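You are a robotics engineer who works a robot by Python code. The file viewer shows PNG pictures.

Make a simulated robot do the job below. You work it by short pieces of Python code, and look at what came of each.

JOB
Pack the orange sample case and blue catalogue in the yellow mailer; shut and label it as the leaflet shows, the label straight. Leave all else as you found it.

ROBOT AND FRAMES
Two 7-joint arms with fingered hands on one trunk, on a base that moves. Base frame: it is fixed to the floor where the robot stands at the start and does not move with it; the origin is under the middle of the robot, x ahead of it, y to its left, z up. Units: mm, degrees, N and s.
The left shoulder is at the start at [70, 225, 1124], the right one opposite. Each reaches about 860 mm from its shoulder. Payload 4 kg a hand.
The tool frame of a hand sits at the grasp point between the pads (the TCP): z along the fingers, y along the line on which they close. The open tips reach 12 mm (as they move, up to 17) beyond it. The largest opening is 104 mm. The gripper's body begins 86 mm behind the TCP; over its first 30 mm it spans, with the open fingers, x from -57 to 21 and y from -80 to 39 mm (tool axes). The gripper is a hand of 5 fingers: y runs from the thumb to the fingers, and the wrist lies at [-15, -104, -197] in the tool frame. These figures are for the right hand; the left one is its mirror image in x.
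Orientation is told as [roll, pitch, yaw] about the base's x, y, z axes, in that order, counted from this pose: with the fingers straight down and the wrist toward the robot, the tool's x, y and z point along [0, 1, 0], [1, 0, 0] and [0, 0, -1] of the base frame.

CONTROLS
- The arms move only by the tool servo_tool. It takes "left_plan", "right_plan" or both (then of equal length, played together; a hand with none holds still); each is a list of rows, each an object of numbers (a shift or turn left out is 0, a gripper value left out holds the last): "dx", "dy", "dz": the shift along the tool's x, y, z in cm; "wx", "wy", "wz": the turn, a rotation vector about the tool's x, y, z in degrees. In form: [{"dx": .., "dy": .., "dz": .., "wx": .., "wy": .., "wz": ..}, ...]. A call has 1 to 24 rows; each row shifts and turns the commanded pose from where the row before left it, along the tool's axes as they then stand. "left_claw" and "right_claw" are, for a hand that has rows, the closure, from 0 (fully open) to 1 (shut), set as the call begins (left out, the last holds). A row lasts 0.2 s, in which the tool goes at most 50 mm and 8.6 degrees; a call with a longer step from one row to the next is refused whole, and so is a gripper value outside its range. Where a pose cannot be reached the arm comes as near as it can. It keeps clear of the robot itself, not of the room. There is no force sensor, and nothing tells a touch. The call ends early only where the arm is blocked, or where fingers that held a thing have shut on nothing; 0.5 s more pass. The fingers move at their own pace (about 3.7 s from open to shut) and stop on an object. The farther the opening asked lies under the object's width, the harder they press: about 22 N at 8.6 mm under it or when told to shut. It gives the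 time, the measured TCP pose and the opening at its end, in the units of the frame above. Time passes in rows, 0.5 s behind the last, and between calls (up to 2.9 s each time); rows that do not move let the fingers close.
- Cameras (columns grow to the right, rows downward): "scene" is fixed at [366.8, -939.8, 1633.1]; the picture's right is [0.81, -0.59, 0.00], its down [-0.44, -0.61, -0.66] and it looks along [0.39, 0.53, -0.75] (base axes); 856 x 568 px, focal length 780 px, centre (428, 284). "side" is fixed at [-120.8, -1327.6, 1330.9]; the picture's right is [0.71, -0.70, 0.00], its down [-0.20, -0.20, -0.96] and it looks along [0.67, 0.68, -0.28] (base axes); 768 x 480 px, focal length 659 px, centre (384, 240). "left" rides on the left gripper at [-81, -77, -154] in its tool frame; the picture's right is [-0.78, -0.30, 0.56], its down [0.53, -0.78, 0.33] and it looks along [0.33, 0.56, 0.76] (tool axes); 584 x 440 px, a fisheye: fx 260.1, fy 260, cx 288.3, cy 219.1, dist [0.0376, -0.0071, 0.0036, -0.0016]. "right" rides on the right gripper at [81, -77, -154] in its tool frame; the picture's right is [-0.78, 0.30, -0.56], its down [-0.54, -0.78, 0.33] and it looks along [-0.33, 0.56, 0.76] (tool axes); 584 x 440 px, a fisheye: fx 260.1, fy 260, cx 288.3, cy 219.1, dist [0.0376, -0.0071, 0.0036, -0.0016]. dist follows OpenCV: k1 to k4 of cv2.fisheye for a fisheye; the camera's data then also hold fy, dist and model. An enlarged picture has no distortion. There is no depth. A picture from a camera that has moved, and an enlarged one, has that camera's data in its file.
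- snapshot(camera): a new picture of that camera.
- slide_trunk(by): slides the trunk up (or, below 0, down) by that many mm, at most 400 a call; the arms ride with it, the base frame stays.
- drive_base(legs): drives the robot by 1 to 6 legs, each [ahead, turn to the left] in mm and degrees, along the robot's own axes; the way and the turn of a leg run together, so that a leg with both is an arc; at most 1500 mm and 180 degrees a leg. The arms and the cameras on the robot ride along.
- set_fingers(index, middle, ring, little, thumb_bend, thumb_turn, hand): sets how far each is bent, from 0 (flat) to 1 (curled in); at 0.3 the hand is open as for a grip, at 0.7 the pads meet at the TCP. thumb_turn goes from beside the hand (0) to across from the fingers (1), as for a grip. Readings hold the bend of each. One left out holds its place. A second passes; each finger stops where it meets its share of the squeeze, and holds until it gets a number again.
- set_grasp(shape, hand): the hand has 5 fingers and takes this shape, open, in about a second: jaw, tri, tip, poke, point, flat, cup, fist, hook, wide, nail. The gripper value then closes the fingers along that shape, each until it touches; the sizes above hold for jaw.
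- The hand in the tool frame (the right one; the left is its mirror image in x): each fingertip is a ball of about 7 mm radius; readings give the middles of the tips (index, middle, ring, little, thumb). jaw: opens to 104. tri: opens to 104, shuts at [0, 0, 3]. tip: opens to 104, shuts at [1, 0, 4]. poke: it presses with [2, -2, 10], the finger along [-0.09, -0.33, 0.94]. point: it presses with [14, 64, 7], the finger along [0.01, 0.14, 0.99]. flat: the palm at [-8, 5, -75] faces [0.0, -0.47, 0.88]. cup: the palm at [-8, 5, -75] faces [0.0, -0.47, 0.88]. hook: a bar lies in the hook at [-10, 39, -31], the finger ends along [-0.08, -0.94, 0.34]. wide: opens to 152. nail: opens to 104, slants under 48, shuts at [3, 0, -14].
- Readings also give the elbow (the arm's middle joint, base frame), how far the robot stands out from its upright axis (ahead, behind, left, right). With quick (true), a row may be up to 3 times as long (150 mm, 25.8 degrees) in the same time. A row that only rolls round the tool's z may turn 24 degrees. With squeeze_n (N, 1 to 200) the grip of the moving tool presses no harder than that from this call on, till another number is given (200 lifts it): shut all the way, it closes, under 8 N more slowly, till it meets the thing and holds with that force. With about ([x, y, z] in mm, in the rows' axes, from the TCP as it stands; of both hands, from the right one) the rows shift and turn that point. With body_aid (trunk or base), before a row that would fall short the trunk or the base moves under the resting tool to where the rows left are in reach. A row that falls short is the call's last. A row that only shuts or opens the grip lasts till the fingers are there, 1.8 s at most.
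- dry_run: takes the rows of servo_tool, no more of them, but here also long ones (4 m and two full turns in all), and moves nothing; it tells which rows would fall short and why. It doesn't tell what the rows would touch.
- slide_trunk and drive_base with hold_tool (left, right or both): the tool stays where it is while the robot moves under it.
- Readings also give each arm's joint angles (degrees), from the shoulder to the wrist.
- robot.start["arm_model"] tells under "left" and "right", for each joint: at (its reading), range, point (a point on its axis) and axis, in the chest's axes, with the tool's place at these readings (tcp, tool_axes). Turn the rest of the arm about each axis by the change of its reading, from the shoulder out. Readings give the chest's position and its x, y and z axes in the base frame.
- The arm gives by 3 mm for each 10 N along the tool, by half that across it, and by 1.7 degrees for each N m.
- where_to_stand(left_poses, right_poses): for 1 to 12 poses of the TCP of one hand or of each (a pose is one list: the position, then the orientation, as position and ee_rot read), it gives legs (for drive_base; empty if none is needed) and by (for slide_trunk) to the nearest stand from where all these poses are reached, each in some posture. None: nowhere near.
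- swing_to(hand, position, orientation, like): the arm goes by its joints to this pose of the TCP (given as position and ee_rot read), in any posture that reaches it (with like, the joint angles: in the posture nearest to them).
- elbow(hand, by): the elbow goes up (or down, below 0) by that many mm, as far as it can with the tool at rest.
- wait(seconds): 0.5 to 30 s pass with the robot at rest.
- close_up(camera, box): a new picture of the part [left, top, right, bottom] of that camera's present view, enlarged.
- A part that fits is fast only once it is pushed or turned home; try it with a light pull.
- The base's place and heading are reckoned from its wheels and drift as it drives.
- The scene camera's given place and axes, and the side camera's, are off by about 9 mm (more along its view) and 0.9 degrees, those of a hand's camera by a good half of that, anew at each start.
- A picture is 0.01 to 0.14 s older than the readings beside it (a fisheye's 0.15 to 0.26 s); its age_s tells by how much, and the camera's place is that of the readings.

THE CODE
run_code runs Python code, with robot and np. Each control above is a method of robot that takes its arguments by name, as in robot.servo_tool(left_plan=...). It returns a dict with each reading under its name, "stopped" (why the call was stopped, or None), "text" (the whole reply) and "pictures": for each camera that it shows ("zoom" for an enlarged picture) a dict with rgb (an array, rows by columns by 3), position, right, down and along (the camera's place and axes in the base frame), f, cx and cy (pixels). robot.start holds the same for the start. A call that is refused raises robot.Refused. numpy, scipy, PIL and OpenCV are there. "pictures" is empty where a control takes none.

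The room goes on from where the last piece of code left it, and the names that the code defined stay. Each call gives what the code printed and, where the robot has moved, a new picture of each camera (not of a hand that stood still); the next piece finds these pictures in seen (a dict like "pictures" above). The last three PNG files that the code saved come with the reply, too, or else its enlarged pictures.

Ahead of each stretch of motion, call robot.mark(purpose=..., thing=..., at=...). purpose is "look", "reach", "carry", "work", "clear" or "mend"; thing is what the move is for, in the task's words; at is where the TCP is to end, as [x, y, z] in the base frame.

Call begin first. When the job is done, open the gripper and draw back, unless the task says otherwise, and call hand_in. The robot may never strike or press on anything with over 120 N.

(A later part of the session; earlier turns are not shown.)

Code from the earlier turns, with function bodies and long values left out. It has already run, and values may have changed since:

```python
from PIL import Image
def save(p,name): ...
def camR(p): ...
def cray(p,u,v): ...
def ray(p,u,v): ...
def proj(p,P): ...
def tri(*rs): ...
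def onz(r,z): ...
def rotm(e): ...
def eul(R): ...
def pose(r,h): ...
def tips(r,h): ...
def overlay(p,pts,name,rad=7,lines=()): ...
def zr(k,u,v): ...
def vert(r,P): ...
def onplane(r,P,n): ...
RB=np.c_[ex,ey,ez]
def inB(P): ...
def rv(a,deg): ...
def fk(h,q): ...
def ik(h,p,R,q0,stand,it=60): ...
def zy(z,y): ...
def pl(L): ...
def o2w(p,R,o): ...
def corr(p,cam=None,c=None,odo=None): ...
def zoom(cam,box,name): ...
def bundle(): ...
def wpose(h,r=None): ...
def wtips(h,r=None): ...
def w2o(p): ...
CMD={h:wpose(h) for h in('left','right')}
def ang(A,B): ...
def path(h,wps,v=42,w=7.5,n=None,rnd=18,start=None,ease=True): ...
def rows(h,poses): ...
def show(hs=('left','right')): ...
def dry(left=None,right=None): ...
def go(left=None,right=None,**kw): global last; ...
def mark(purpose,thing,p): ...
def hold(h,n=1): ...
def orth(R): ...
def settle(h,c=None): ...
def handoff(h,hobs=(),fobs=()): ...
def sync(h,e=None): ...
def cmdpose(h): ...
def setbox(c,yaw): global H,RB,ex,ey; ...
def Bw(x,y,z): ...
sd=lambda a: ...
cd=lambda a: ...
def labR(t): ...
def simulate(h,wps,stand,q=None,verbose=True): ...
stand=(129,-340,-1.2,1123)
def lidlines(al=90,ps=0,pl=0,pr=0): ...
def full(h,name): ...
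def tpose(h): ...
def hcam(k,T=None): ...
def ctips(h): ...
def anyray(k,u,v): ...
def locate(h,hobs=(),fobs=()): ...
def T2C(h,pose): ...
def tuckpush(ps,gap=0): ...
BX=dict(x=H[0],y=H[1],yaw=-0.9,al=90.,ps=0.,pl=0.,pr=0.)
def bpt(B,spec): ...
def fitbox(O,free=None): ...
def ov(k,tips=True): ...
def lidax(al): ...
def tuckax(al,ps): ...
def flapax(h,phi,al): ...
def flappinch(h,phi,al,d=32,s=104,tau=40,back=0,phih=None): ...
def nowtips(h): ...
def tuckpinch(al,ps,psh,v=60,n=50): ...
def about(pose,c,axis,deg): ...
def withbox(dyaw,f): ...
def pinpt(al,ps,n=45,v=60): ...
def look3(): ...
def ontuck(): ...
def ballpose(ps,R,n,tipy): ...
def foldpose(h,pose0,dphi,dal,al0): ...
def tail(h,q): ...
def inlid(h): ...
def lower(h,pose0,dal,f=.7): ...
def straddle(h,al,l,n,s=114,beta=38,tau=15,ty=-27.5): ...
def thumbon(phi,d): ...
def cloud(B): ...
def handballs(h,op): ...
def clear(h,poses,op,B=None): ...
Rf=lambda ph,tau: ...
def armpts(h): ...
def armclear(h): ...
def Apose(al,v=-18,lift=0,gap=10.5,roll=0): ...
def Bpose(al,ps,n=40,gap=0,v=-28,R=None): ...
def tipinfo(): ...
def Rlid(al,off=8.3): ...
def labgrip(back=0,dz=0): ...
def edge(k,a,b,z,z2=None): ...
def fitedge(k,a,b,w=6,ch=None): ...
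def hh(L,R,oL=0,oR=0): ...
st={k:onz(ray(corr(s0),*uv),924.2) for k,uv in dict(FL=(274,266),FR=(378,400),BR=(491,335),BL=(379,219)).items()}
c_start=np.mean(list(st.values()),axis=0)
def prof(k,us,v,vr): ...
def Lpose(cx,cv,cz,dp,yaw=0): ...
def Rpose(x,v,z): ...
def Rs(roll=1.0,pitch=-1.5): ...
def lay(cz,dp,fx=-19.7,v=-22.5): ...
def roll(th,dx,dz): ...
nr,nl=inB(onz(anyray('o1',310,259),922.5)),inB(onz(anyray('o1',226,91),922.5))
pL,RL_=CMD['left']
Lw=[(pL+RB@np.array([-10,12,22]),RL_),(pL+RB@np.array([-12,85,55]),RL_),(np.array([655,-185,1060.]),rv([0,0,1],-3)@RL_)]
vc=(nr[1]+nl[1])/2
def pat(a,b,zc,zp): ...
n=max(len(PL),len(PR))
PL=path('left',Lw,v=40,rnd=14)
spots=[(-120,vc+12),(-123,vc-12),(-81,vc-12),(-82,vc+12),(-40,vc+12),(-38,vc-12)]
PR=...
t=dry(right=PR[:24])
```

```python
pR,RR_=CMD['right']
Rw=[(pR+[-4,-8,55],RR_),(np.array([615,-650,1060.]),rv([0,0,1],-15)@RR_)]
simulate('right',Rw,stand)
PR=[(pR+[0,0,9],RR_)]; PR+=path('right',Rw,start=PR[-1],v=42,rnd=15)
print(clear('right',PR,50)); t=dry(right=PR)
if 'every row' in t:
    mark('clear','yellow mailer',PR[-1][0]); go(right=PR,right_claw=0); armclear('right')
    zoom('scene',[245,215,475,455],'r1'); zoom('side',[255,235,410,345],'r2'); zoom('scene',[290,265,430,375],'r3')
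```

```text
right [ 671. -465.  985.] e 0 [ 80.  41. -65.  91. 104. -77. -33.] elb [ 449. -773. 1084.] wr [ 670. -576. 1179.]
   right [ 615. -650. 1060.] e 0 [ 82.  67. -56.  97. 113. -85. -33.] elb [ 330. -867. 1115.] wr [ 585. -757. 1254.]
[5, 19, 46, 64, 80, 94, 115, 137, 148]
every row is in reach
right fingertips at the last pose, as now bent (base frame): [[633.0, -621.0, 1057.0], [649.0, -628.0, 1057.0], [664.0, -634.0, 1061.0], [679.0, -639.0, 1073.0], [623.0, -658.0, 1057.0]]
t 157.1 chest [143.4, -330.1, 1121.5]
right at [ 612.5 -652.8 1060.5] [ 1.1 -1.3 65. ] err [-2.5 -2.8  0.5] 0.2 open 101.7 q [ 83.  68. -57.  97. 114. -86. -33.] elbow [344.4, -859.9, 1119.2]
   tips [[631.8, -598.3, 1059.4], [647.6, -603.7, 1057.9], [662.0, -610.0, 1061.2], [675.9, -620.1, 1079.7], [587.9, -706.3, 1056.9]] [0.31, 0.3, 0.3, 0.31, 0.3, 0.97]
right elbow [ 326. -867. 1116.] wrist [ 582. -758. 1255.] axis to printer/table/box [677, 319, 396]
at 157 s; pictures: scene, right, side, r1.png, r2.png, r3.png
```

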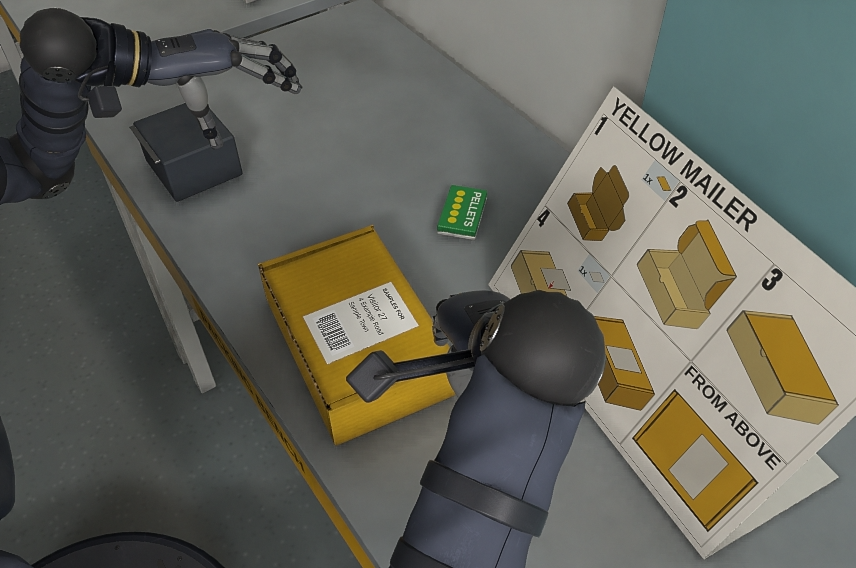

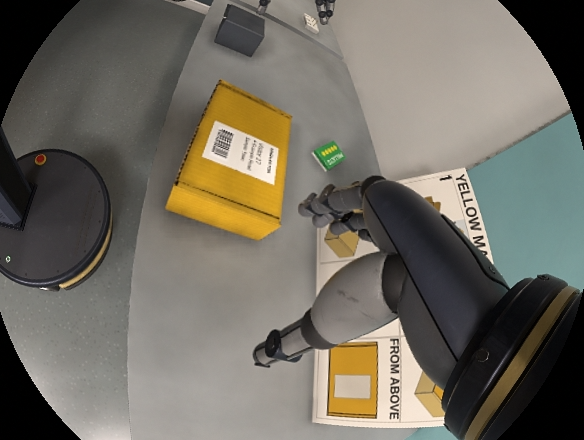

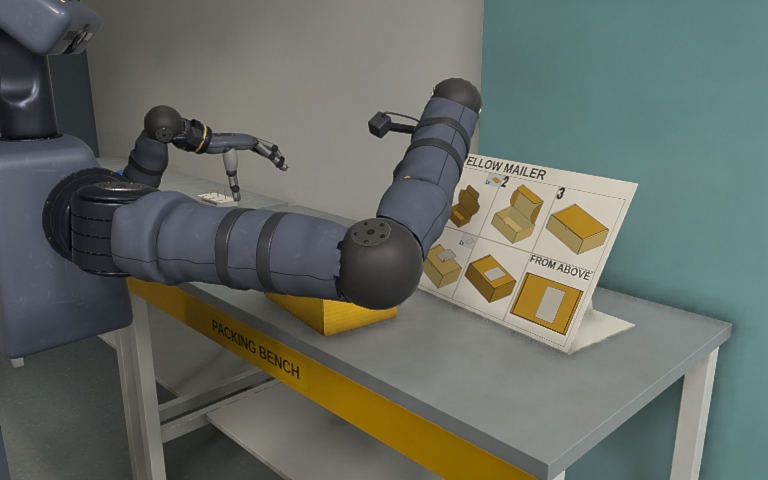

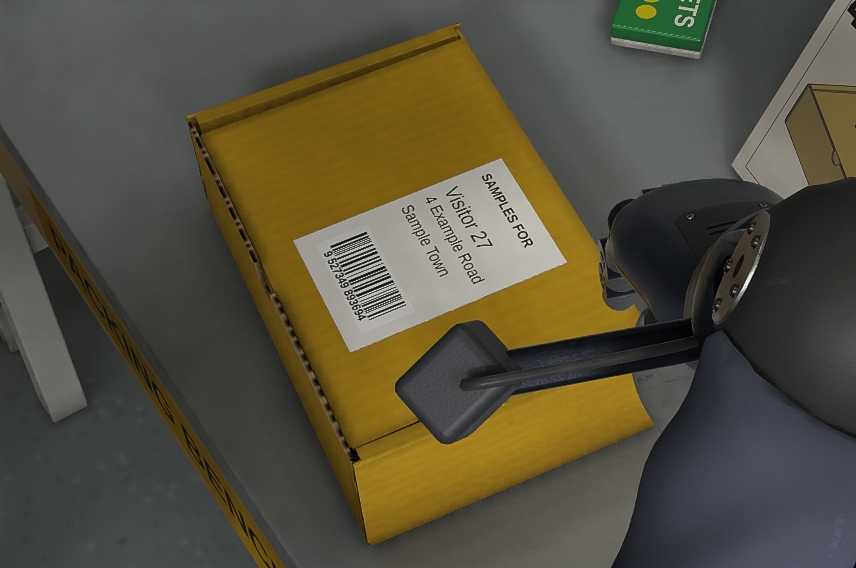

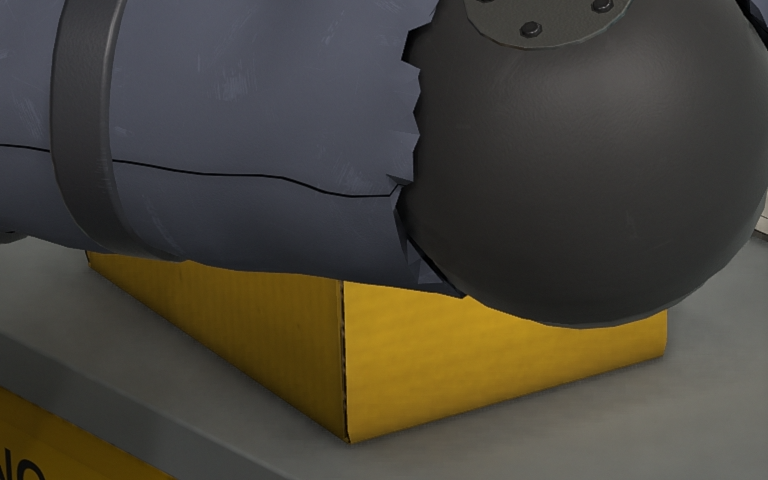

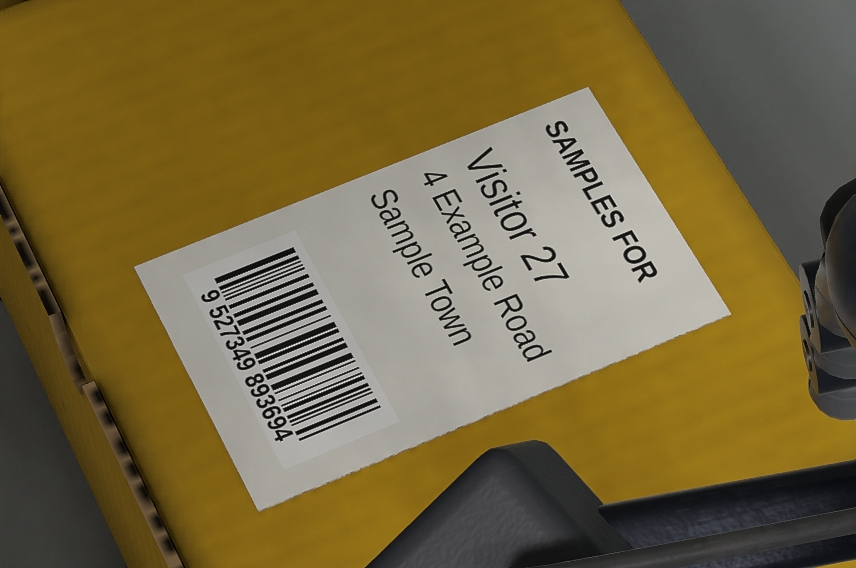

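```python
fitbox([('FL','r1',187,116),('BL','r1',459,23),('FR','r1',353,462),('FRb','r1',369,545),('BR','p1',662,339),('FRb','r2',350,443),('BRb','r2',665,354)],free=['x','y','yaw'])
Lc=np.array([inB(onz(anyray('r3',*uv),z)) for uv,z in (((134,267),922),((258,511),922),((731,315),924.3),((588,87),924.3))]); print(Lc.round(1).tolist(),'centre',Lc.mean(0))
dl=Lc[2]+Lc[3]-Lc[0]-Lc[1]; dw=Lc[0]+Lc[3]-Lc[1]-Lc[2]; print('angle',np.degrees(np.arctan2(dl[1],dl[0])),np.degrees(np.arctan2(-dw[0],dw[1])))
d0=st['BL']+st['BR']-st['FL']-st['FR']; print('mailer from start',np.linalg.norm((c_start-Bw(-76.6,0,0))[:2]),BX['yaw']-np.degrees(np.arctan2(d0[1],d0[0])))
A_=robot.start['pictures']['scene']['rgb']; B_=seen['scene']['rgb']
Image.fromarray(((A_.astype(float)+B_)/2).astype(np.uint8)).save('s1.png')
Image.fromarray(np.hstack([robot.start['pictures']['side']['rgb'],seen['side']['rgb']])).save('s2.png')
zoom('right',[150,70,320,245],'s3')
```

```text
{'x': 718.2, 'y': -428.9, 'yaw': -10.2, 'al': 0.0, 'ps': 90.0, 'pl': 88.5, 'pr': 88.5} [1.1 0.7 1.1 0.6 1.1 1.1 0.6]
[[-133.4, 16.7, -1.5], [-133.0, -59.3, -1.5], [-18.9, -57.9, 0.8], [-19.3, 18.6, 0.8]] centre [-76.1 -20.5  -0.3]
angle 0.8033143814552138 0.3121081909664169
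mailer from start 32.109032049851464 -7.802028100103039
at 157 s; pictures: s1.png, s2.png, s3.png
```

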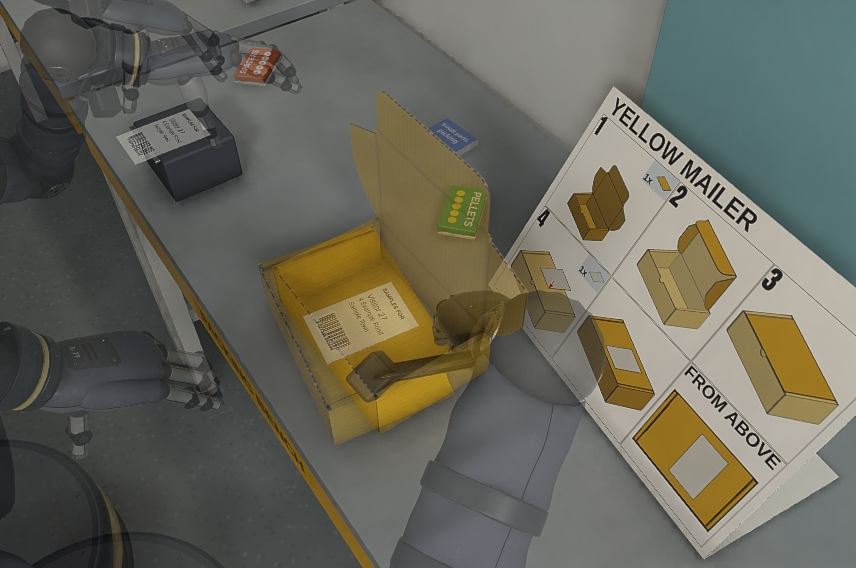

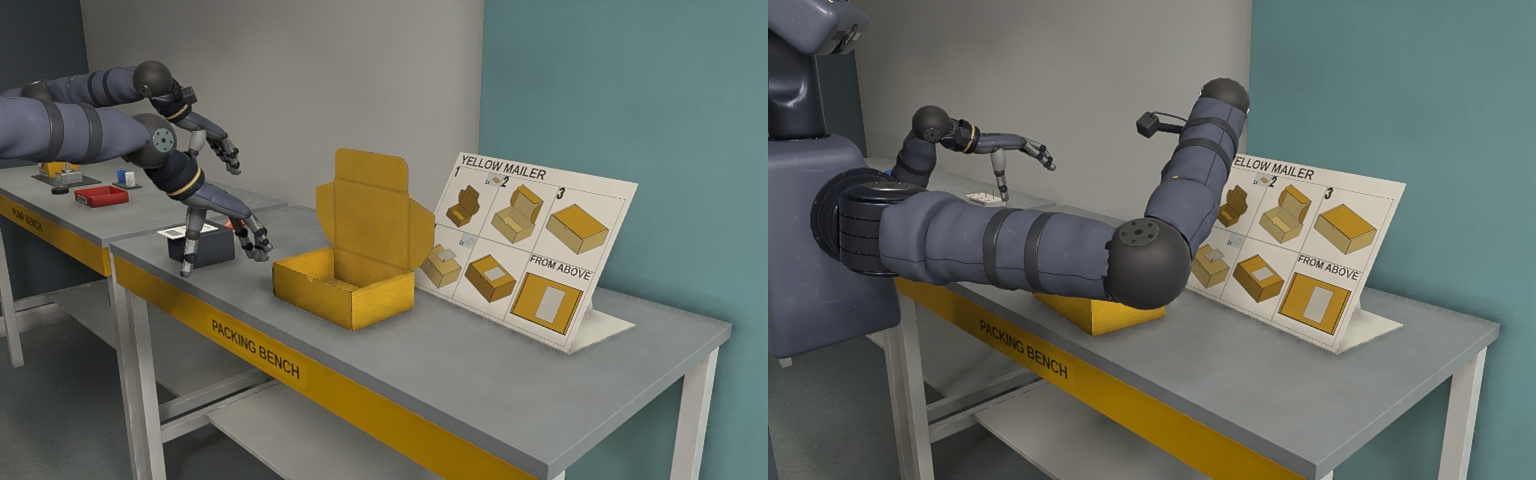

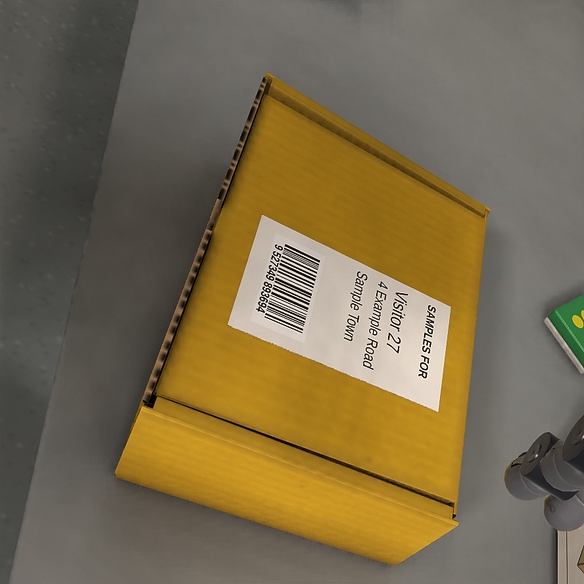

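Request:
hand_in()

```text
Handed in.
```

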